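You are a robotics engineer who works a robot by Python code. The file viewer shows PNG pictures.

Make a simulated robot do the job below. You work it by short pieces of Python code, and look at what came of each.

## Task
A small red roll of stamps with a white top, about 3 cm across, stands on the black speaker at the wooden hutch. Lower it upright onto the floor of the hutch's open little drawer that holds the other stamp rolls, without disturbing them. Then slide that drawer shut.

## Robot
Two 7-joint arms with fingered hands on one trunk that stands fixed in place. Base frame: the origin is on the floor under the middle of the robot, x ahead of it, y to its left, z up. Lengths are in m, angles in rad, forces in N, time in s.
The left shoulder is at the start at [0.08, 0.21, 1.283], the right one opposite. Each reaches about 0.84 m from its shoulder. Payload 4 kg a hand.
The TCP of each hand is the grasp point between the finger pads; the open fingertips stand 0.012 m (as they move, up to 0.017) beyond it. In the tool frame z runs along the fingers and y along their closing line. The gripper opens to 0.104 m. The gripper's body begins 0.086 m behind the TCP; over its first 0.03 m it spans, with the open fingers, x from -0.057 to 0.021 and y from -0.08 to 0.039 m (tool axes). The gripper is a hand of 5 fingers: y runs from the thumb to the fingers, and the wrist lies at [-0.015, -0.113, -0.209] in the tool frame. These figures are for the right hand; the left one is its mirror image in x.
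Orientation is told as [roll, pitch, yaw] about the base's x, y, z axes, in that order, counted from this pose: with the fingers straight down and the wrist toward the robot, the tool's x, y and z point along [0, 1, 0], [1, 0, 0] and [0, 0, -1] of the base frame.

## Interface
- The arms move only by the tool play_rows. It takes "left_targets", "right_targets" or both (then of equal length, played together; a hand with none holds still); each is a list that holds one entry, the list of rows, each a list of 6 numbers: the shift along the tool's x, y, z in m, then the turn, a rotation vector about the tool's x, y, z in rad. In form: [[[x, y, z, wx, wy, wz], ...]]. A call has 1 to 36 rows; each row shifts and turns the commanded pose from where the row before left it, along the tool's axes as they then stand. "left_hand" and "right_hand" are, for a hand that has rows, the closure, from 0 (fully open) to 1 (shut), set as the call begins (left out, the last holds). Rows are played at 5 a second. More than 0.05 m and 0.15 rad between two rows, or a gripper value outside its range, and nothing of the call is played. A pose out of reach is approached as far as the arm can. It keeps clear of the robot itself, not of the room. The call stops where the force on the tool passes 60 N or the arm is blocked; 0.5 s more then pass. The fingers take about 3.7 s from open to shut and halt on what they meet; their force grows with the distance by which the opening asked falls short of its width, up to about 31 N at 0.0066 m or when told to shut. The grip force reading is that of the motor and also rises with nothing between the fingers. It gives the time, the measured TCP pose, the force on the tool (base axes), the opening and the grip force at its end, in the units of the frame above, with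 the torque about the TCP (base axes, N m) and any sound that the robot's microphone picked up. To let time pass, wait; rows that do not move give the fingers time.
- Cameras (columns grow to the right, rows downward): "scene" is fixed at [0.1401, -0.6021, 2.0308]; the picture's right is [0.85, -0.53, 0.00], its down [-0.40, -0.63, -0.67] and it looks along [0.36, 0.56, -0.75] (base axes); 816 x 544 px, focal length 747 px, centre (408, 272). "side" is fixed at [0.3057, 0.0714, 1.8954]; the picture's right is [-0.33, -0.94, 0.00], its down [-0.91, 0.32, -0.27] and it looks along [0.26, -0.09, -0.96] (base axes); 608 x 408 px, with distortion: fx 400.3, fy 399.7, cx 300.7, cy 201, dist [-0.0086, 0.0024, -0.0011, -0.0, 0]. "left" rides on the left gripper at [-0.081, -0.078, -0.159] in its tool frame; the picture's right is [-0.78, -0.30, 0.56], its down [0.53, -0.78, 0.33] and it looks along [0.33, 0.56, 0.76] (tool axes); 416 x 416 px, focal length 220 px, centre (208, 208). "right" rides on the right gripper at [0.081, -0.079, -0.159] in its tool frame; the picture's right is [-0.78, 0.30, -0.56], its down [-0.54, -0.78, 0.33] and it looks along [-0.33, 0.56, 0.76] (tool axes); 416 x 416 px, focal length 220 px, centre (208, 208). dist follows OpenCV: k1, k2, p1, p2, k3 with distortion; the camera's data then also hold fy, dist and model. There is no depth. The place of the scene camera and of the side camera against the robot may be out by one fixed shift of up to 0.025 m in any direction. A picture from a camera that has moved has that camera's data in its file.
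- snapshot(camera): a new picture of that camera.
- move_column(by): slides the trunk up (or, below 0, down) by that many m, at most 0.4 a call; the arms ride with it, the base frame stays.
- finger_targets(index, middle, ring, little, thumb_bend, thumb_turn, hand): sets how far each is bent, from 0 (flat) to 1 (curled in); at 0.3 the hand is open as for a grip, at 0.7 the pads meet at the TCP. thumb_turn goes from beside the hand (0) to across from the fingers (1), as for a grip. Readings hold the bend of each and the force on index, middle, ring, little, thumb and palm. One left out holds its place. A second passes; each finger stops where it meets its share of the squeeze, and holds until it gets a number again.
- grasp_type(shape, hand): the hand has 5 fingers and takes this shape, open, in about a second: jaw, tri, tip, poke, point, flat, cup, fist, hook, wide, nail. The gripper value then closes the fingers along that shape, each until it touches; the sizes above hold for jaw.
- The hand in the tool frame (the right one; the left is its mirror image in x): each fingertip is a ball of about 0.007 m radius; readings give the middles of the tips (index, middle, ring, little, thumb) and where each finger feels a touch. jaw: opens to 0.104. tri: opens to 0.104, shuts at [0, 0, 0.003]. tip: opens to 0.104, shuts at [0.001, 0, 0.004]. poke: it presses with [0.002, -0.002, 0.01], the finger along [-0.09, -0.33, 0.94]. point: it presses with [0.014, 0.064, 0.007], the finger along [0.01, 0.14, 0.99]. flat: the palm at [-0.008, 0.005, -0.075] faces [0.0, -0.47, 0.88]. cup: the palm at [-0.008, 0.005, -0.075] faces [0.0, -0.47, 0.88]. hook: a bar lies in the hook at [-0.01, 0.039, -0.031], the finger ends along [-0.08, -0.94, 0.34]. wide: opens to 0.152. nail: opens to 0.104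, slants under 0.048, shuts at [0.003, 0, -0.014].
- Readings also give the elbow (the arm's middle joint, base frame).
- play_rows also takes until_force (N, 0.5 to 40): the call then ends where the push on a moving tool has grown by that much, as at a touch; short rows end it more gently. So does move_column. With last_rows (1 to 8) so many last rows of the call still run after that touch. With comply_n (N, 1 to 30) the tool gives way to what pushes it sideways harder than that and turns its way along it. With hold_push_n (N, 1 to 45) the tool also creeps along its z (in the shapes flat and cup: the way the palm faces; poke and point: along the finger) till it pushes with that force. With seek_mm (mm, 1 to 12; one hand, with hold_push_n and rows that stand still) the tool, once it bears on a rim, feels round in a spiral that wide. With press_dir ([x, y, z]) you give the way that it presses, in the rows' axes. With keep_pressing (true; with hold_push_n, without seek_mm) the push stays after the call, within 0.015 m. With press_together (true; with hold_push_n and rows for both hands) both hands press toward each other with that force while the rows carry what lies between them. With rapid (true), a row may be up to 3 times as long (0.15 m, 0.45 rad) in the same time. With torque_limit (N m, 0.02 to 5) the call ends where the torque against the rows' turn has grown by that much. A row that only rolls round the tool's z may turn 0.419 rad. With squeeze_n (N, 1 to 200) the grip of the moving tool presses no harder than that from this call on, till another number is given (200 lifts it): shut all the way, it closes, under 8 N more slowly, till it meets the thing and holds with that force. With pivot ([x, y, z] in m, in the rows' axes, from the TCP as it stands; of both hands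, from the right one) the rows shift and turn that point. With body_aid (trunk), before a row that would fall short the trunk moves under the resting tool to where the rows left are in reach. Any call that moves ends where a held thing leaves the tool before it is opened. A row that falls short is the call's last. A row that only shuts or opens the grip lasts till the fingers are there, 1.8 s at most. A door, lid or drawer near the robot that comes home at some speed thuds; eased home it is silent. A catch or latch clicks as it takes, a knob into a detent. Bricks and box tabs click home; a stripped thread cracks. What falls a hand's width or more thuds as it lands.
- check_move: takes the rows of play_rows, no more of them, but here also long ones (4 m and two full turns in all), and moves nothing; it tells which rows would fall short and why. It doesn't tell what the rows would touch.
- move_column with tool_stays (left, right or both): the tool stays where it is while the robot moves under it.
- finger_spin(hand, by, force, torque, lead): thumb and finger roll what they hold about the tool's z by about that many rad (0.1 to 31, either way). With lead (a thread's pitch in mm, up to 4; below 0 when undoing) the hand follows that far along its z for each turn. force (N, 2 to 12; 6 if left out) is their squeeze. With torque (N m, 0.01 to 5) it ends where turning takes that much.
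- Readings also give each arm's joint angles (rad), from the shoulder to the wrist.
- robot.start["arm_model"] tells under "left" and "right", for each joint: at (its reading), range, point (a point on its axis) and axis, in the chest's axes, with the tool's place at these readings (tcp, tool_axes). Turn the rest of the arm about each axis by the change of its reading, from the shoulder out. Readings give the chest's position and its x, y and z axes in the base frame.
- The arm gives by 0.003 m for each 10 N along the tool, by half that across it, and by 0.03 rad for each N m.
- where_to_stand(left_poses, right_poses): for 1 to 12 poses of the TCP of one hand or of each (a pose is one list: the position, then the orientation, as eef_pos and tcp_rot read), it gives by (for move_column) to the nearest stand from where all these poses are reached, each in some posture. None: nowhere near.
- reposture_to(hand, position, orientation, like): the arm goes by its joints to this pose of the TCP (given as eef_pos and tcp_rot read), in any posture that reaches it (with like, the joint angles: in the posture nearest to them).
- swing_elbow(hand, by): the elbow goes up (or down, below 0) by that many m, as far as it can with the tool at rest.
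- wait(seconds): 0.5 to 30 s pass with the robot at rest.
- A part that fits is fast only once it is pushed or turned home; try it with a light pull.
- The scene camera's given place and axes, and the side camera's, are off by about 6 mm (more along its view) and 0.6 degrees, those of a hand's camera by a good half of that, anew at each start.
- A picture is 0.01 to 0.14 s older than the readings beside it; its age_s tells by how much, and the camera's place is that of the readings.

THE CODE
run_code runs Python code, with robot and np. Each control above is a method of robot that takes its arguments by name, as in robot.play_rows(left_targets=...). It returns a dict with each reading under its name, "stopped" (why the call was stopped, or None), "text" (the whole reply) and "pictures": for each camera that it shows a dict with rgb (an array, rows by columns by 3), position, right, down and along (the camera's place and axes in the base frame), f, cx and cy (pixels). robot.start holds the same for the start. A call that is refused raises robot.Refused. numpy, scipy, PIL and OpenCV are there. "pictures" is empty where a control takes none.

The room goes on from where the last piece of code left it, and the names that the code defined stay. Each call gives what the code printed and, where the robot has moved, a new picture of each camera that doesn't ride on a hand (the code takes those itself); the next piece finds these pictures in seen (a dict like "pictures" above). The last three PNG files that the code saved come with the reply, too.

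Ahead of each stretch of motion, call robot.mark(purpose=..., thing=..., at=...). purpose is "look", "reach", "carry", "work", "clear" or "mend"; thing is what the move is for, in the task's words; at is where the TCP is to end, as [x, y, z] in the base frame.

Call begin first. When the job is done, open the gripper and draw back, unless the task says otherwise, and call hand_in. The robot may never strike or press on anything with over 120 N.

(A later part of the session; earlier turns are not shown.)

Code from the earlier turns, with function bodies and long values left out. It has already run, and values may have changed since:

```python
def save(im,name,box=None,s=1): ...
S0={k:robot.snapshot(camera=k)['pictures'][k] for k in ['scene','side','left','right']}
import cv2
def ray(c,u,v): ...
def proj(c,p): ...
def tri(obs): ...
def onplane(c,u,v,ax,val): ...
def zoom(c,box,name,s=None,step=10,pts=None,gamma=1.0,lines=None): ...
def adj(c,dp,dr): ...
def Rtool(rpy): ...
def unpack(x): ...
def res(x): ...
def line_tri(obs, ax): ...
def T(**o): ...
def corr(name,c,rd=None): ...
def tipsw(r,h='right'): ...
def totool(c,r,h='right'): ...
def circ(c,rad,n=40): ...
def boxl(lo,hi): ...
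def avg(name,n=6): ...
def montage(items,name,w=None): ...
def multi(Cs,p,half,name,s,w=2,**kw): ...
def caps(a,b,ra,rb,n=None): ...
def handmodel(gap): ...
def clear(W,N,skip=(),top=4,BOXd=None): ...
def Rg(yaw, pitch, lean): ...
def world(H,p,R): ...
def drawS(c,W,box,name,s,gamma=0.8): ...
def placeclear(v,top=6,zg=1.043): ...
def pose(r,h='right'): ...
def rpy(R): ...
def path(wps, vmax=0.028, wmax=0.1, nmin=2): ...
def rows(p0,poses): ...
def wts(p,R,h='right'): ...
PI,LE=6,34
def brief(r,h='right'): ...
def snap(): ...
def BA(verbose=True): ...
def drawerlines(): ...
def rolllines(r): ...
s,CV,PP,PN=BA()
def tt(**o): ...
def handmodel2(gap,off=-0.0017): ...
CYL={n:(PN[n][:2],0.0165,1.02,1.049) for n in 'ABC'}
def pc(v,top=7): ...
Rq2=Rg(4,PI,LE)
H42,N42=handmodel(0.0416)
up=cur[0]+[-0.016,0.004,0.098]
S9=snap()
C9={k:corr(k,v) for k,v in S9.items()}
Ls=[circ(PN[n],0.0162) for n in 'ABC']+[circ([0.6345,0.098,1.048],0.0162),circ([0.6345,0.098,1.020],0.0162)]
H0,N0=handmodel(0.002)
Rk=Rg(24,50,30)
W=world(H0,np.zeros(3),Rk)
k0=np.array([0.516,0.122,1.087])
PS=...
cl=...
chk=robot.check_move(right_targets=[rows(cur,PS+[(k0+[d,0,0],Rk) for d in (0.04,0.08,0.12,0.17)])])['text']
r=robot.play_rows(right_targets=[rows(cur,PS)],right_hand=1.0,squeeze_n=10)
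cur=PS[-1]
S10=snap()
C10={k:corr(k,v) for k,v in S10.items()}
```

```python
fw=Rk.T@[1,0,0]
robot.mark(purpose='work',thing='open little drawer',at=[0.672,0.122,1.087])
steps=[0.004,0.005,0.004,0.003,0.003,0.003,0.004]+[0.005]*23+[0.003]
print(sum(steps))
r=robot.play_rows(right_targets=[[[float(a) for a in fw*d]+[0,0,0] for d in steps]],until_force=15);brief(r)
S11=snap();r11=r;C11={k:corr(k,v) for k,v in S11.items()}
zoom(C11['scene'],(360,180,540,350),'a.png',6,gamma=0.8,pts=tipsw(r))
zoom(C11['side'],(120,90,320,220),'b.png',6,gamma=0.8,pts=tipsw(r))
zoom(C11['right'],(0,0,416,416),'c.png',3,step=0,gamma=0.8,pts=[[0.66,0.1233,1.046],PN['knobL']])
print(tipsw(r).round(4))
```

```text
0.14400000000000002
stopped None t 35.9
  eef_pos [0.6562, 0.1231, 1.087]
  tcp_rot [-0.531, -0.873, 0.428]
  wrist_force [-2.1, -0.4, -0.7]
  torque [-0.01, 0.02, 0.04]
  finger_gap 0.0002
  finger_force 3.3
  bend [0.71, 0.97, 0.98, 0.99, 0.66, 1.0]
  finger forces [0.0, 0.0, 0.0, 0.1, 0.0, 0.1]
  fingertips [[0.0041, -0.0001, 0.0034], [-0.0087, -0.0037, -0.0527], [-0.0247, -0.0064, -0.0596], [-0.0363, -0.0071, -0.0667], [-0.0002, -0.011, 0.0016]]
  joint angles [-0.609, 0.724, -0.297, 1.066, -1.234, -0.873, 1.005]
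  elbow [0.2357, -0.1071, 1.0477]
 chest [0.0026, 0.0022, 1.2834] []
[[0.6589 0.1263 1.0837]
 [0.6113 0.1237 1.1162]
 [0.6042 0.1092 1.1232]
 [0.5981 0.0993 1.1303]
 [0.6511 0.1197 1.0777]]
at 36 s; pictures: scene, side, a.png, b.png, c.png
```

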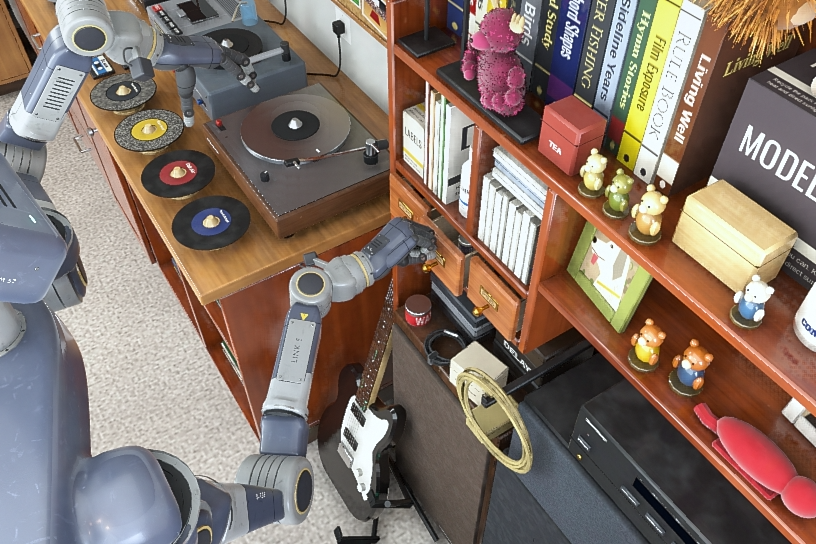

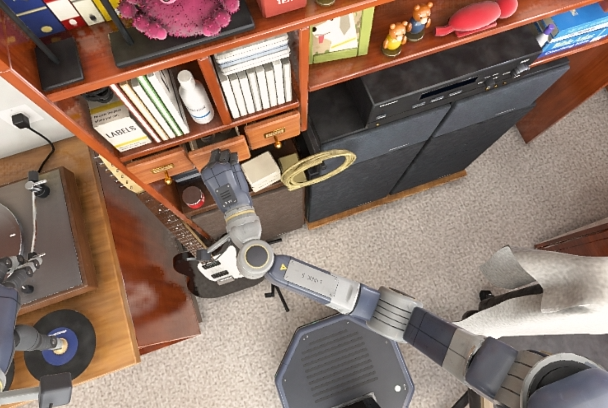

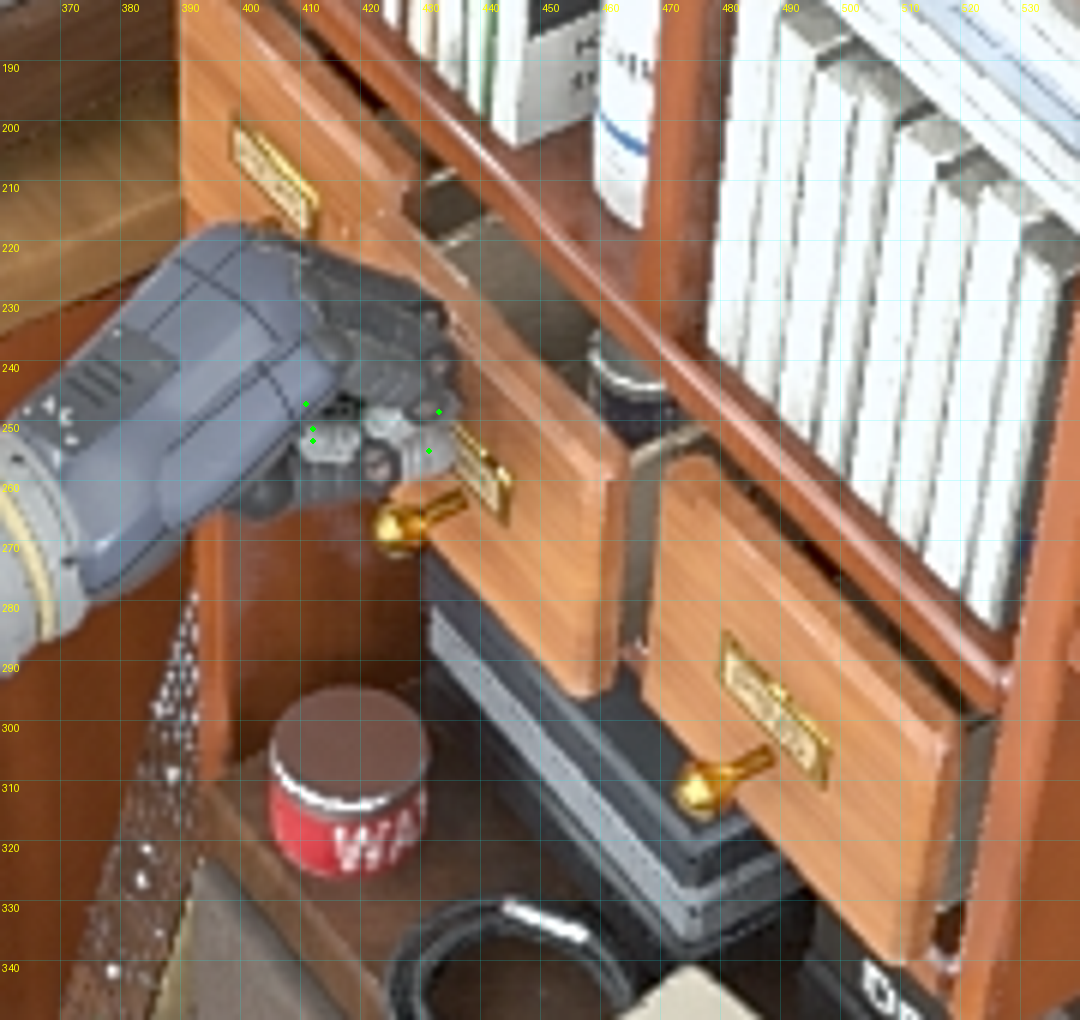

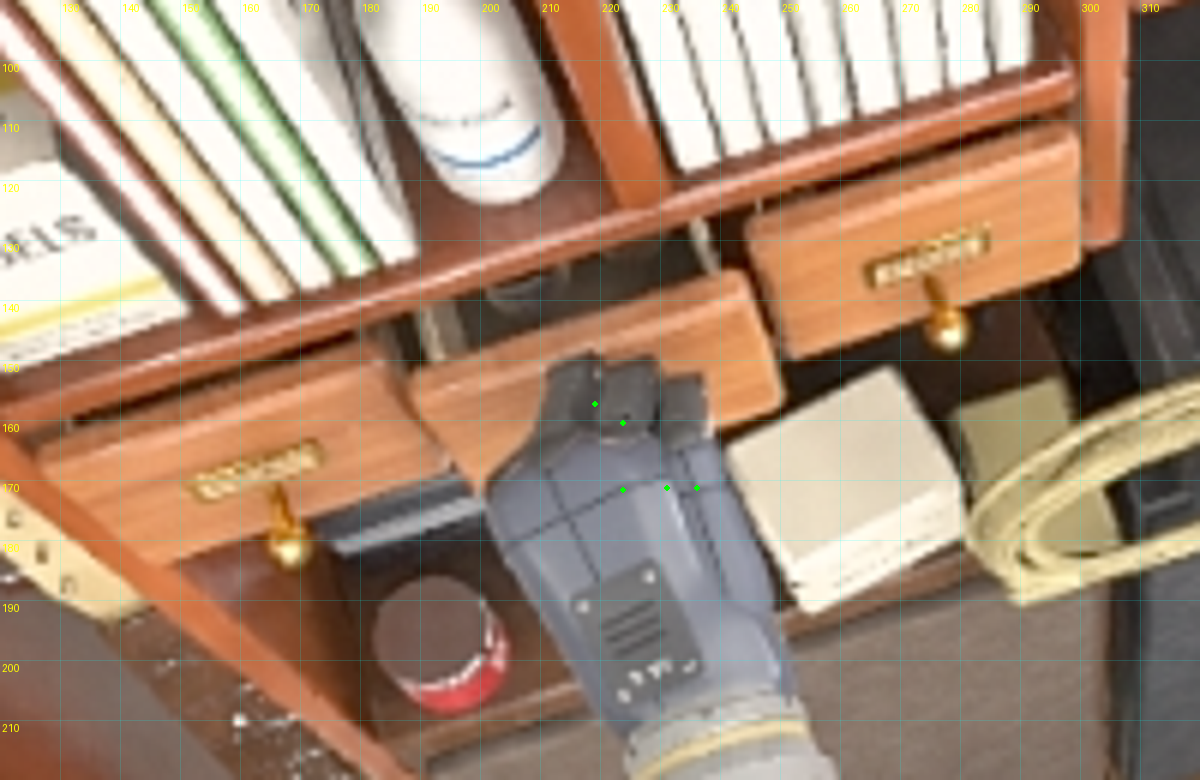

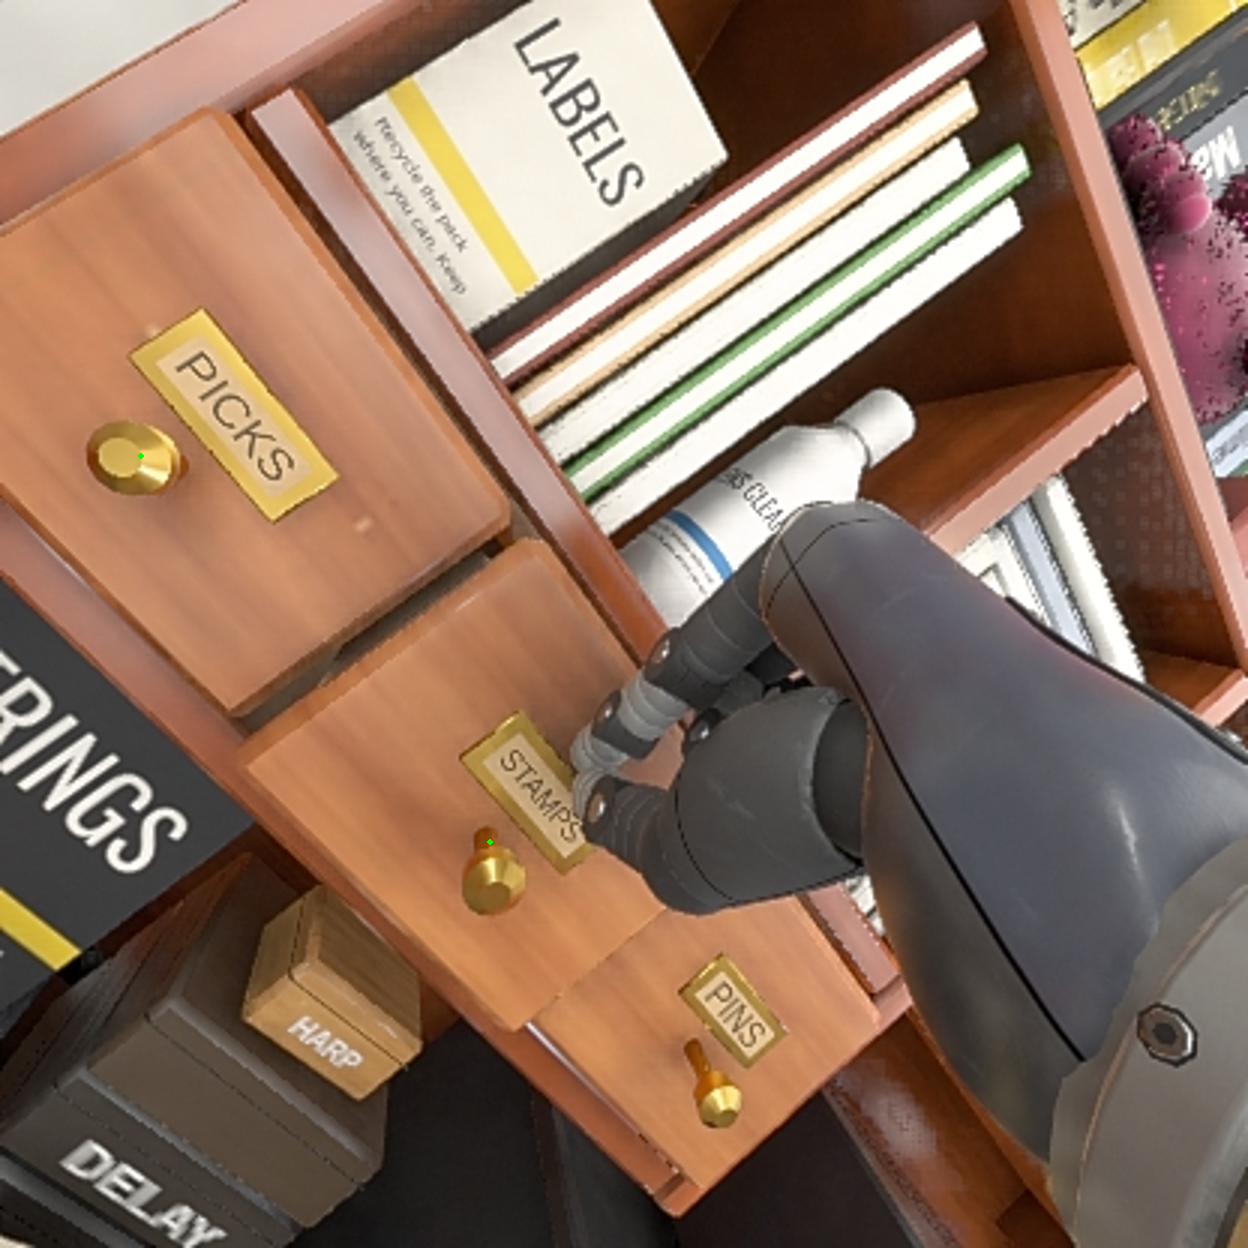

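```python
print(onplane(C11['scene'],426.5,268.3,2,1.0458))
steps=[0.003]*5+[0.0015]*9
r=robot.play_rows(right_targets=[[[float(a) for a in fw*d]+[0,0,0] for d in steps]],until_force=4);brief(r)
S12=snap();r12=r;C12={k:corr(k,v) for k,v in S12.items()}
kp=[(PN['knobL']+PN['knobP'])/2,PN['knobL'],PN['knobP']]
zoom(C12['scene'],(360,180,540,350),'a.png',6,gamma=0.8,pts=kp)
zoom(C12['side'],(120,90,320,220),'b.png',6,gamma=0.8,pts=kp)
zoom(C12['right'],(0,0,416,416),'c.png',3,step=0,gamma=0.8,pts=kp)
print(tipsw(r).round(4))
```

```text
[0.64320859 0.12285381 1.0458    ]
stopped stopped in row 10 (right hand): the force on the tool changed by as much as was asked; the commanded pose now lies on the row's line, as far along as the tool got t 38.4
  eef_pos [0.6746, 0.1244, 1.0882]
  tcp_rot [-0.529, -0.875, 0.426]
  wrist_force [-3.7, 0.4, 0.0]
  torque [-0.04, 0.06, 0.02]
  finger_gap 0.0002
  finger_force 2.8
  bend [0.71, 0.97, 0.98, 0.99, 0.66, 1.0]
  finger forces [5.4, 0.0, 0.0, 0.1, 0.0, 0.0]
  fingertips [[0.0041, -0.0001, 0.0034], [-0.0087, -0.0037, -0.0527], [-0.0247, -0.0064, -0.0596], [-0.0363, -0.0071, -0.0667], [-0.0024, -0.0121, 0.0016]]
  joint angles [-0.593, 0.77, -0.298, 0.991, -1.243, -0.841, 1.04]
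  elbow [0.2443, -0.1048, 1.0549]
 chest [0.0023, 0.0021, 1.2834] ['right_touch: [[0.0043, 0.0007, 0.0067], -, -, -, -]', 'heard: thud']
[[0.6773 0.1276 1.0849]
 [0.6297 0.125  1.1173]
 [0.6226 0.1104 1.1243]
 [0.6164 0.1006 1.1314]
 [0.6688 0.1186 1.0788]]
at 38 s; pictures: scene, side, a.png, b.png, c.png
```

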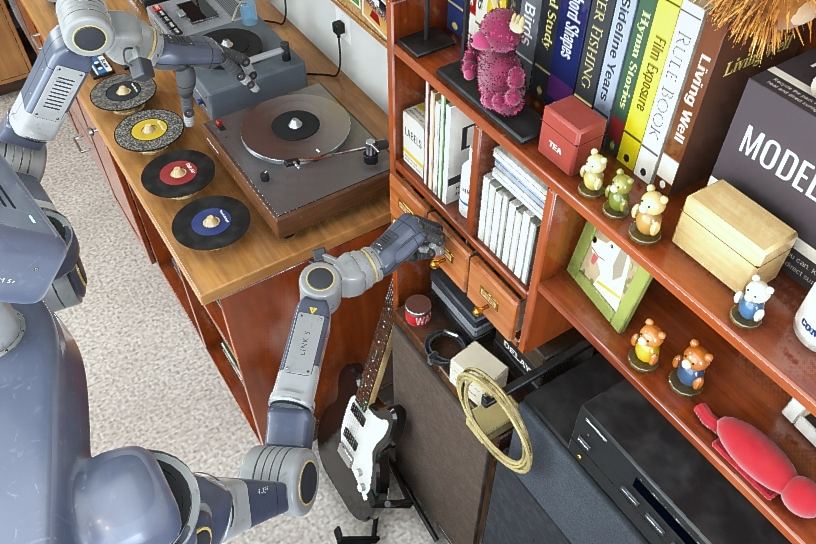

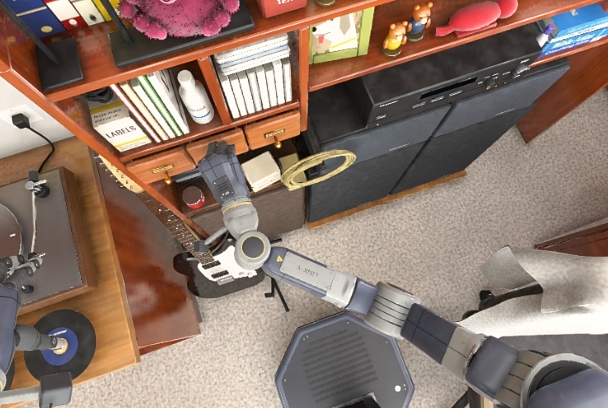

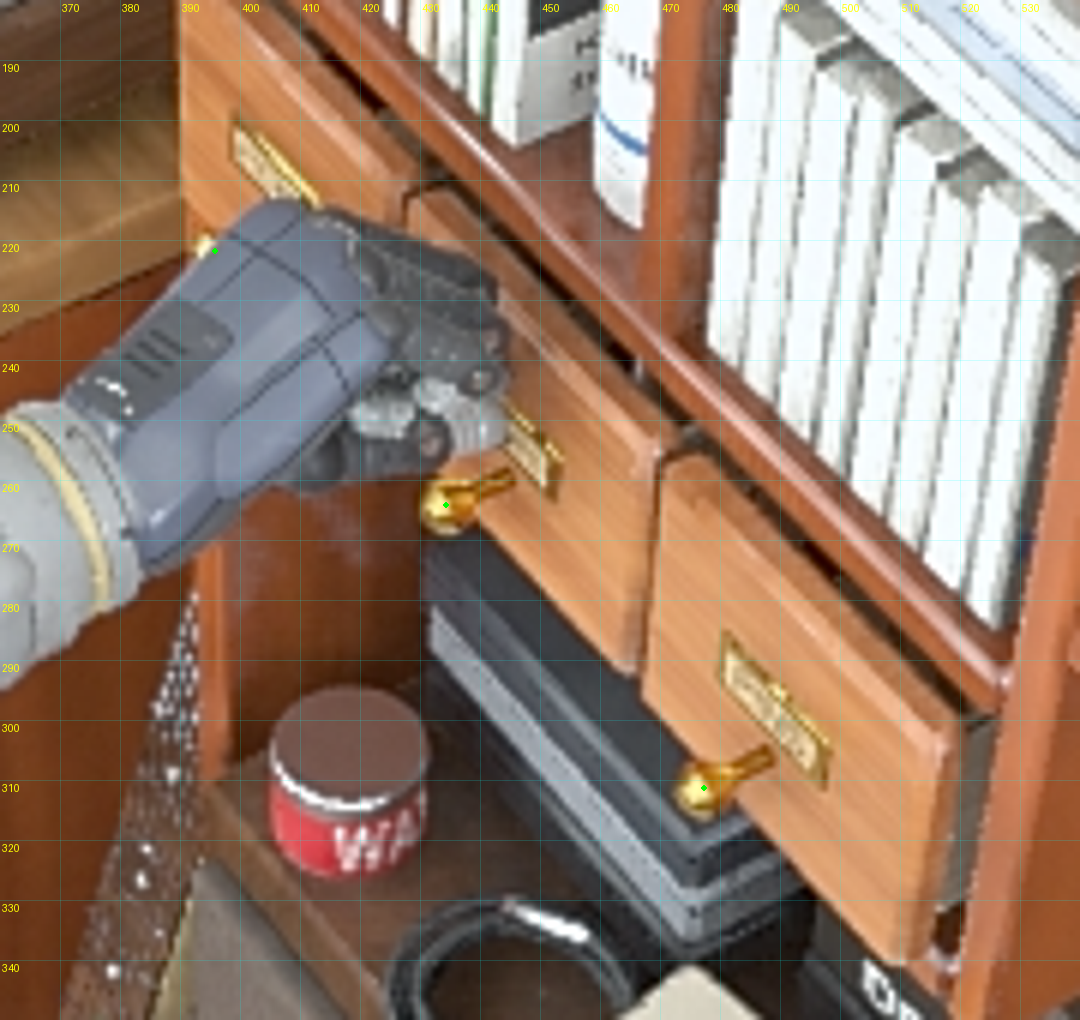

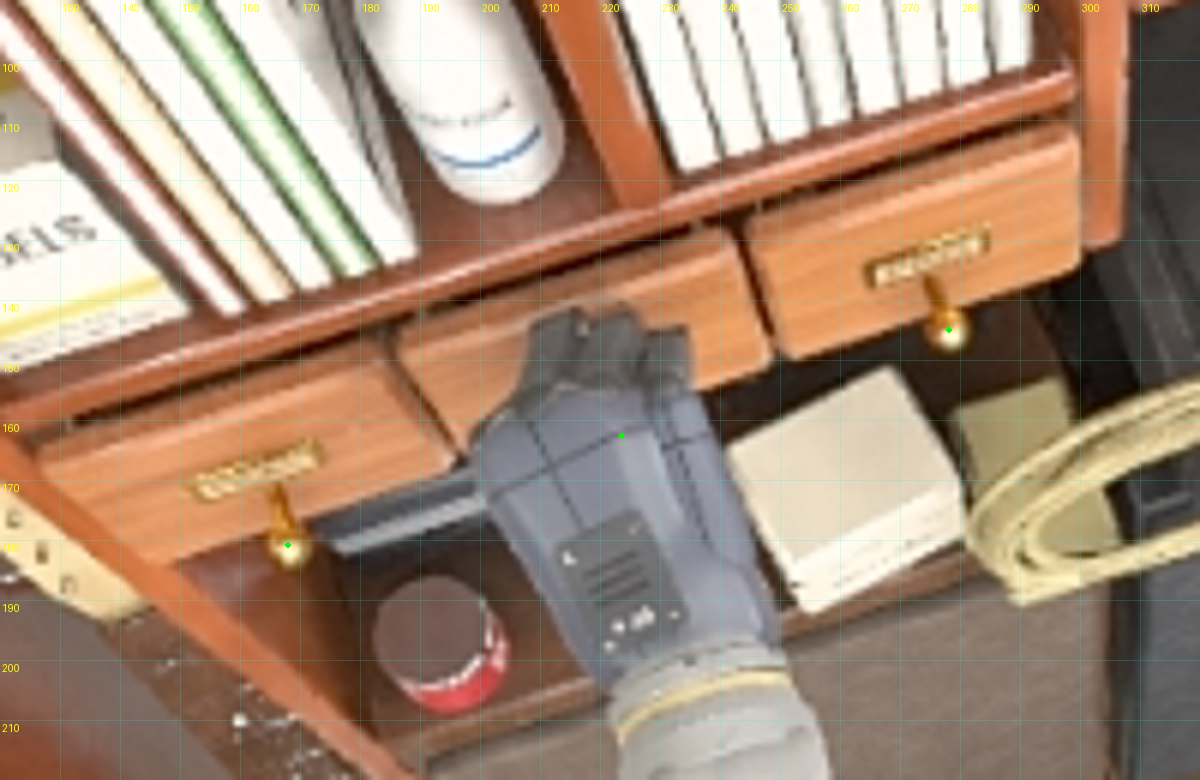

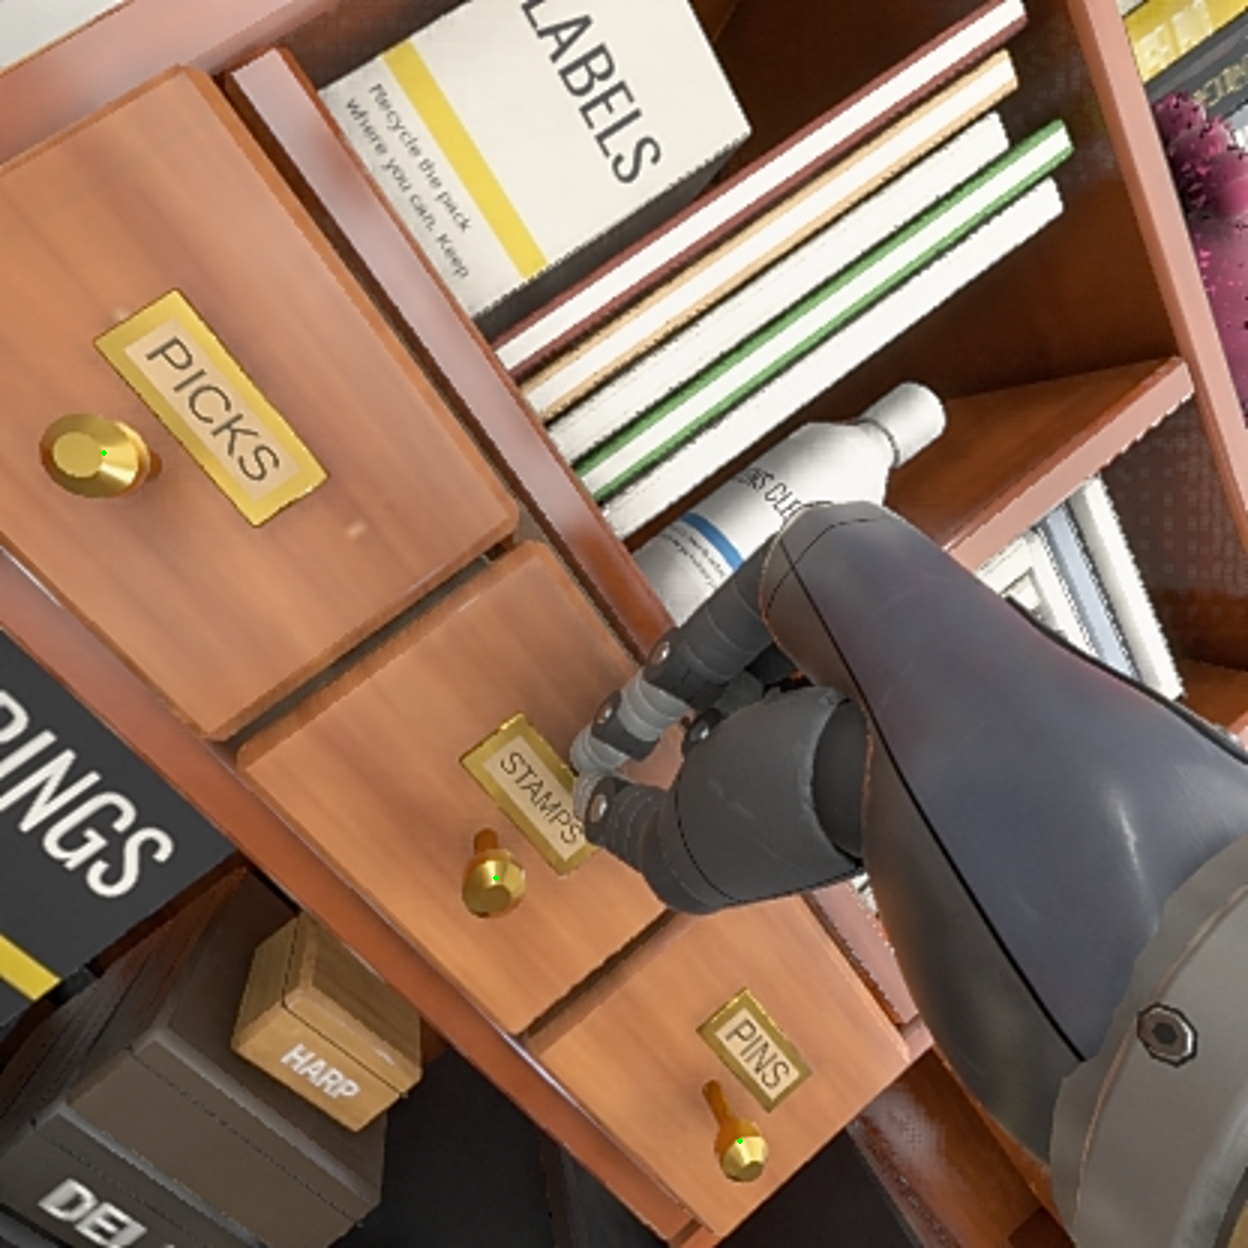

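```python
cur=(np.array(r12['right_eef_pos']),Rk);end=cur[0]+[-0.14,-0.02,0.04]
PS=path([cur,(cur[0]+[-0.04,0,0.006],Rk),(end,Rk)],vmax=0.02)
chk=robot.check_move(right_targets=[rows(cur,PS)])['text'];assert chk.startswith('every row'),chk
robot.mark(purpose='clear',thing='little drawer',at=[float(a) for a in end.round(3)])
r=robot.play_rows(right_targets=[rows(cur,PS)],right_hand=0.0);brief(r)
S13=snap();C13={k:corr(k,v) for k,v in S13.items()}
zoom(C13['side'],(120,90,320,220),'a.png',6,gamma=0.8,pts=kp)
for k,n in [('scene','b.png'),('side','c.png')]:
    a=cv2.GaussianBlur(np.asarray(S0[k]['rgb']).astype(np.float32),(0,0),1.2);b=cv2.GaussianBlur(np.asarray(S13[k]['rgb']).astype(np.float32),(0,0),1.2)
    d=np.abs(a-b).max(2);o=np.asarray(S13[k]['rgb']).copy();o[d>35]=(0.4*o[d>35]+0.6*np.array([0,255,0])).astype(np.uint8);save(o,n,None,1.6)
```

```text
stopped None t 40.9
  eef_pos [0.5357, 0.1026, 1.1284]
  tcp_rot [-0.524, -0.878, 0.415]
  wrist_force [-0.3, -0.4, 0.2]
  torque [0.0, 0.02, 0.02]
  finger_gap 0.1001
  finger_force 0.0
  bend [0.33, 0.93, 0.95, 0.96, 0.3, 0.97]
  finger forces [0.0, 0.0, 0.0, 0.0, 0.0, 0.0]
  fingertips [[0.0006, 0.0538, 0.004], [-0.0093, -0.0044, -0.0469], [-0.0251, -0.0066, -0.0551], [-0.036, -0.0085, -0.0624], [0.0, -0.0596, 0.0009]]
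  joint angles [-0.71, 0.489, -0.332, 1.58, -1.18, -1.126, 0.733]
  elbow [0.1739, -0.1332, 1.0076]
 chest [0.0026, 0.002, 1.2834] []
at 41 s; pictures: scene, side, a.png, b.png, c.png
```

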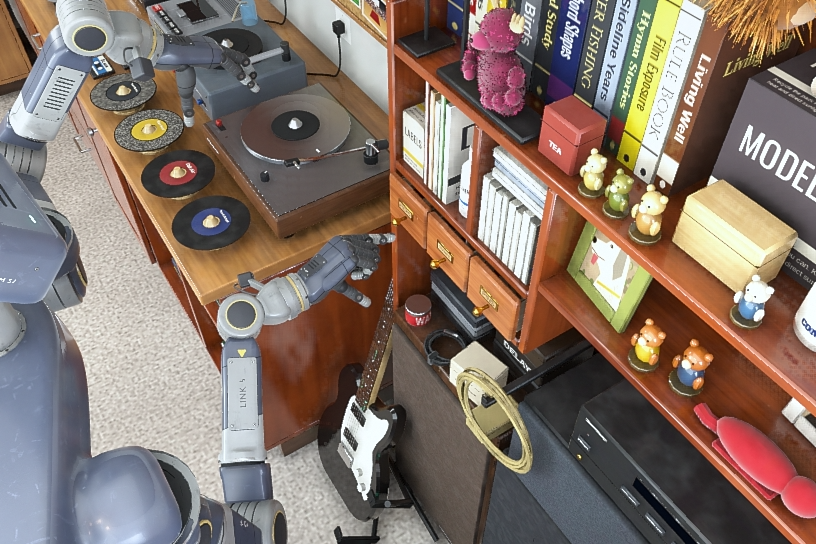

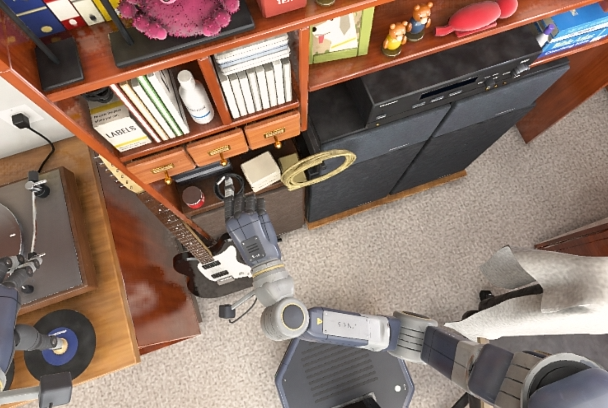

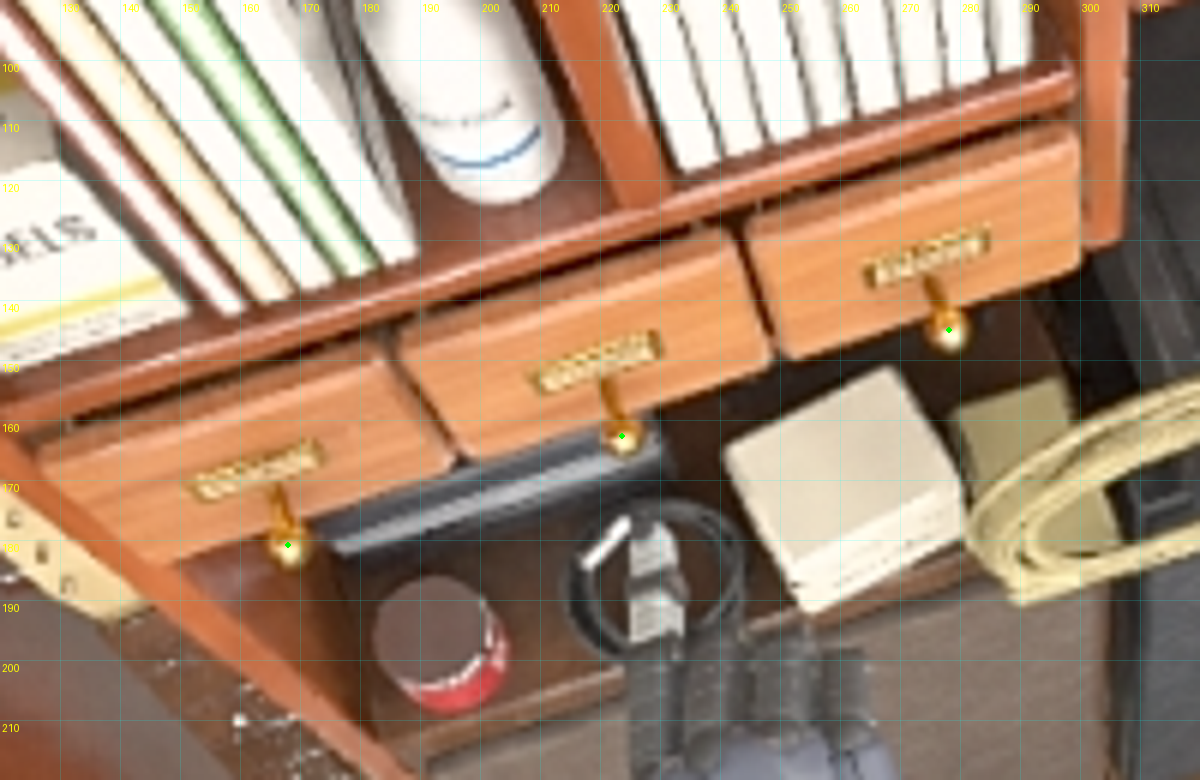

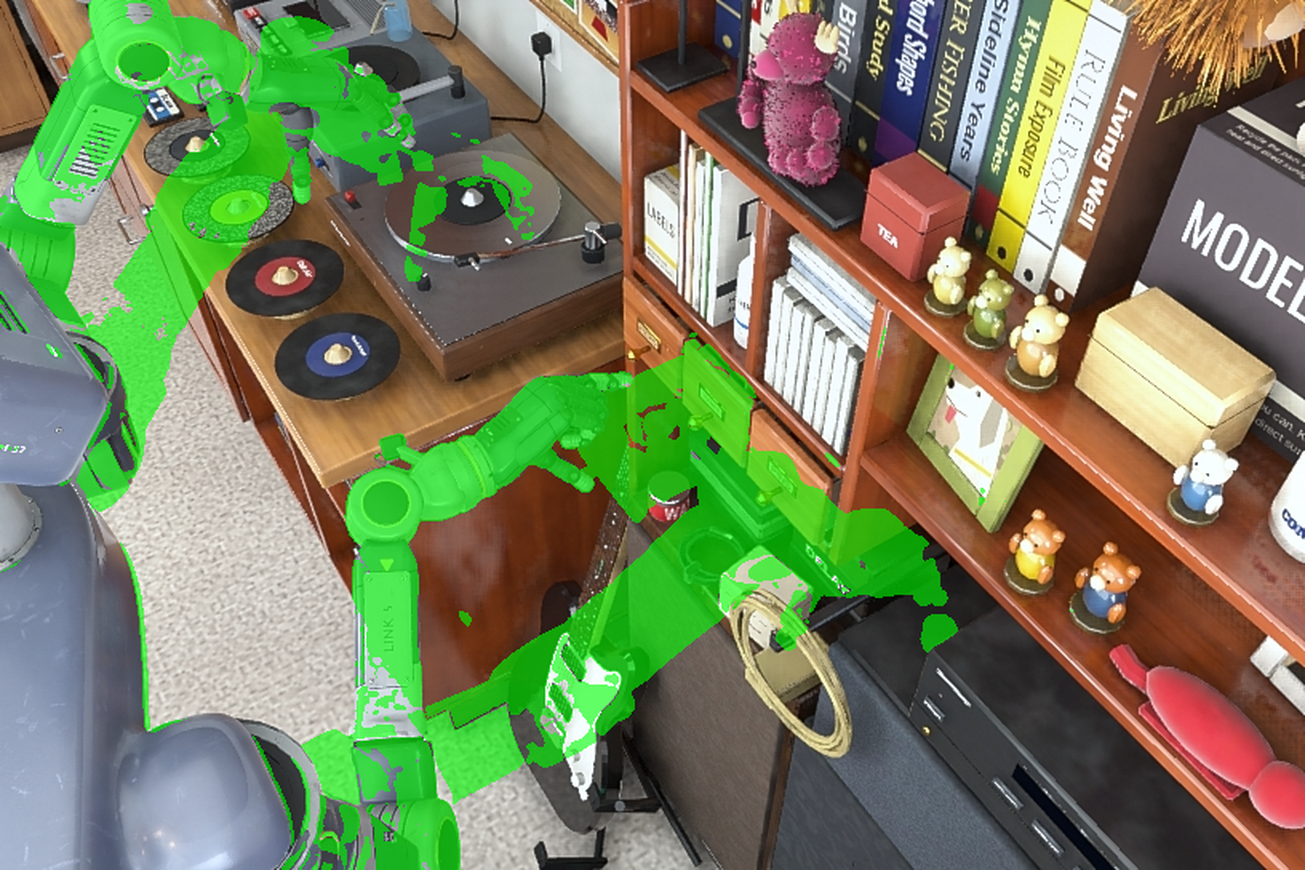

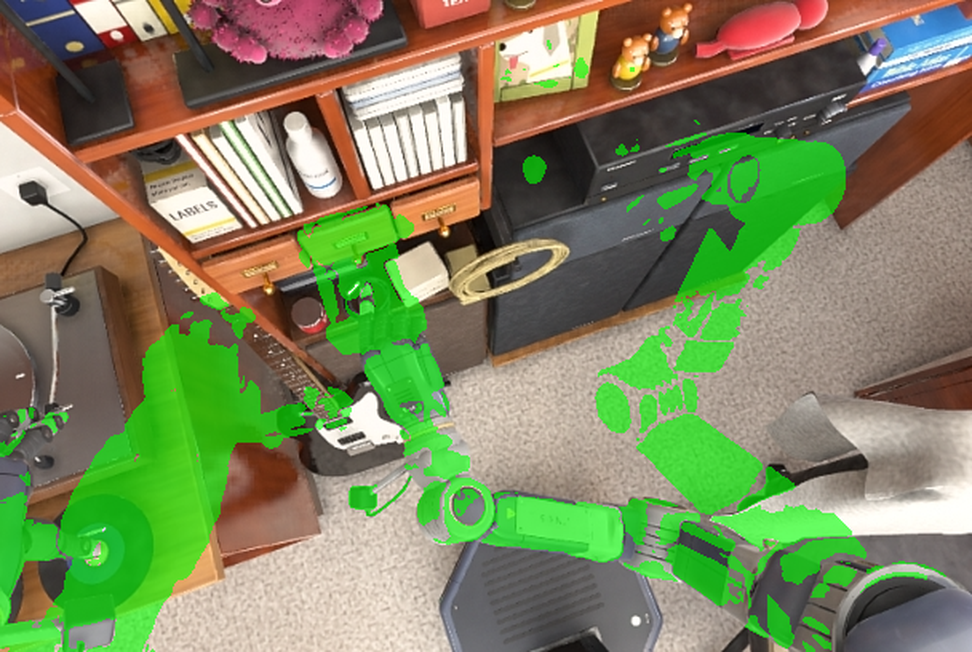

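Request:
hand_in()

```text
Handed in.
```

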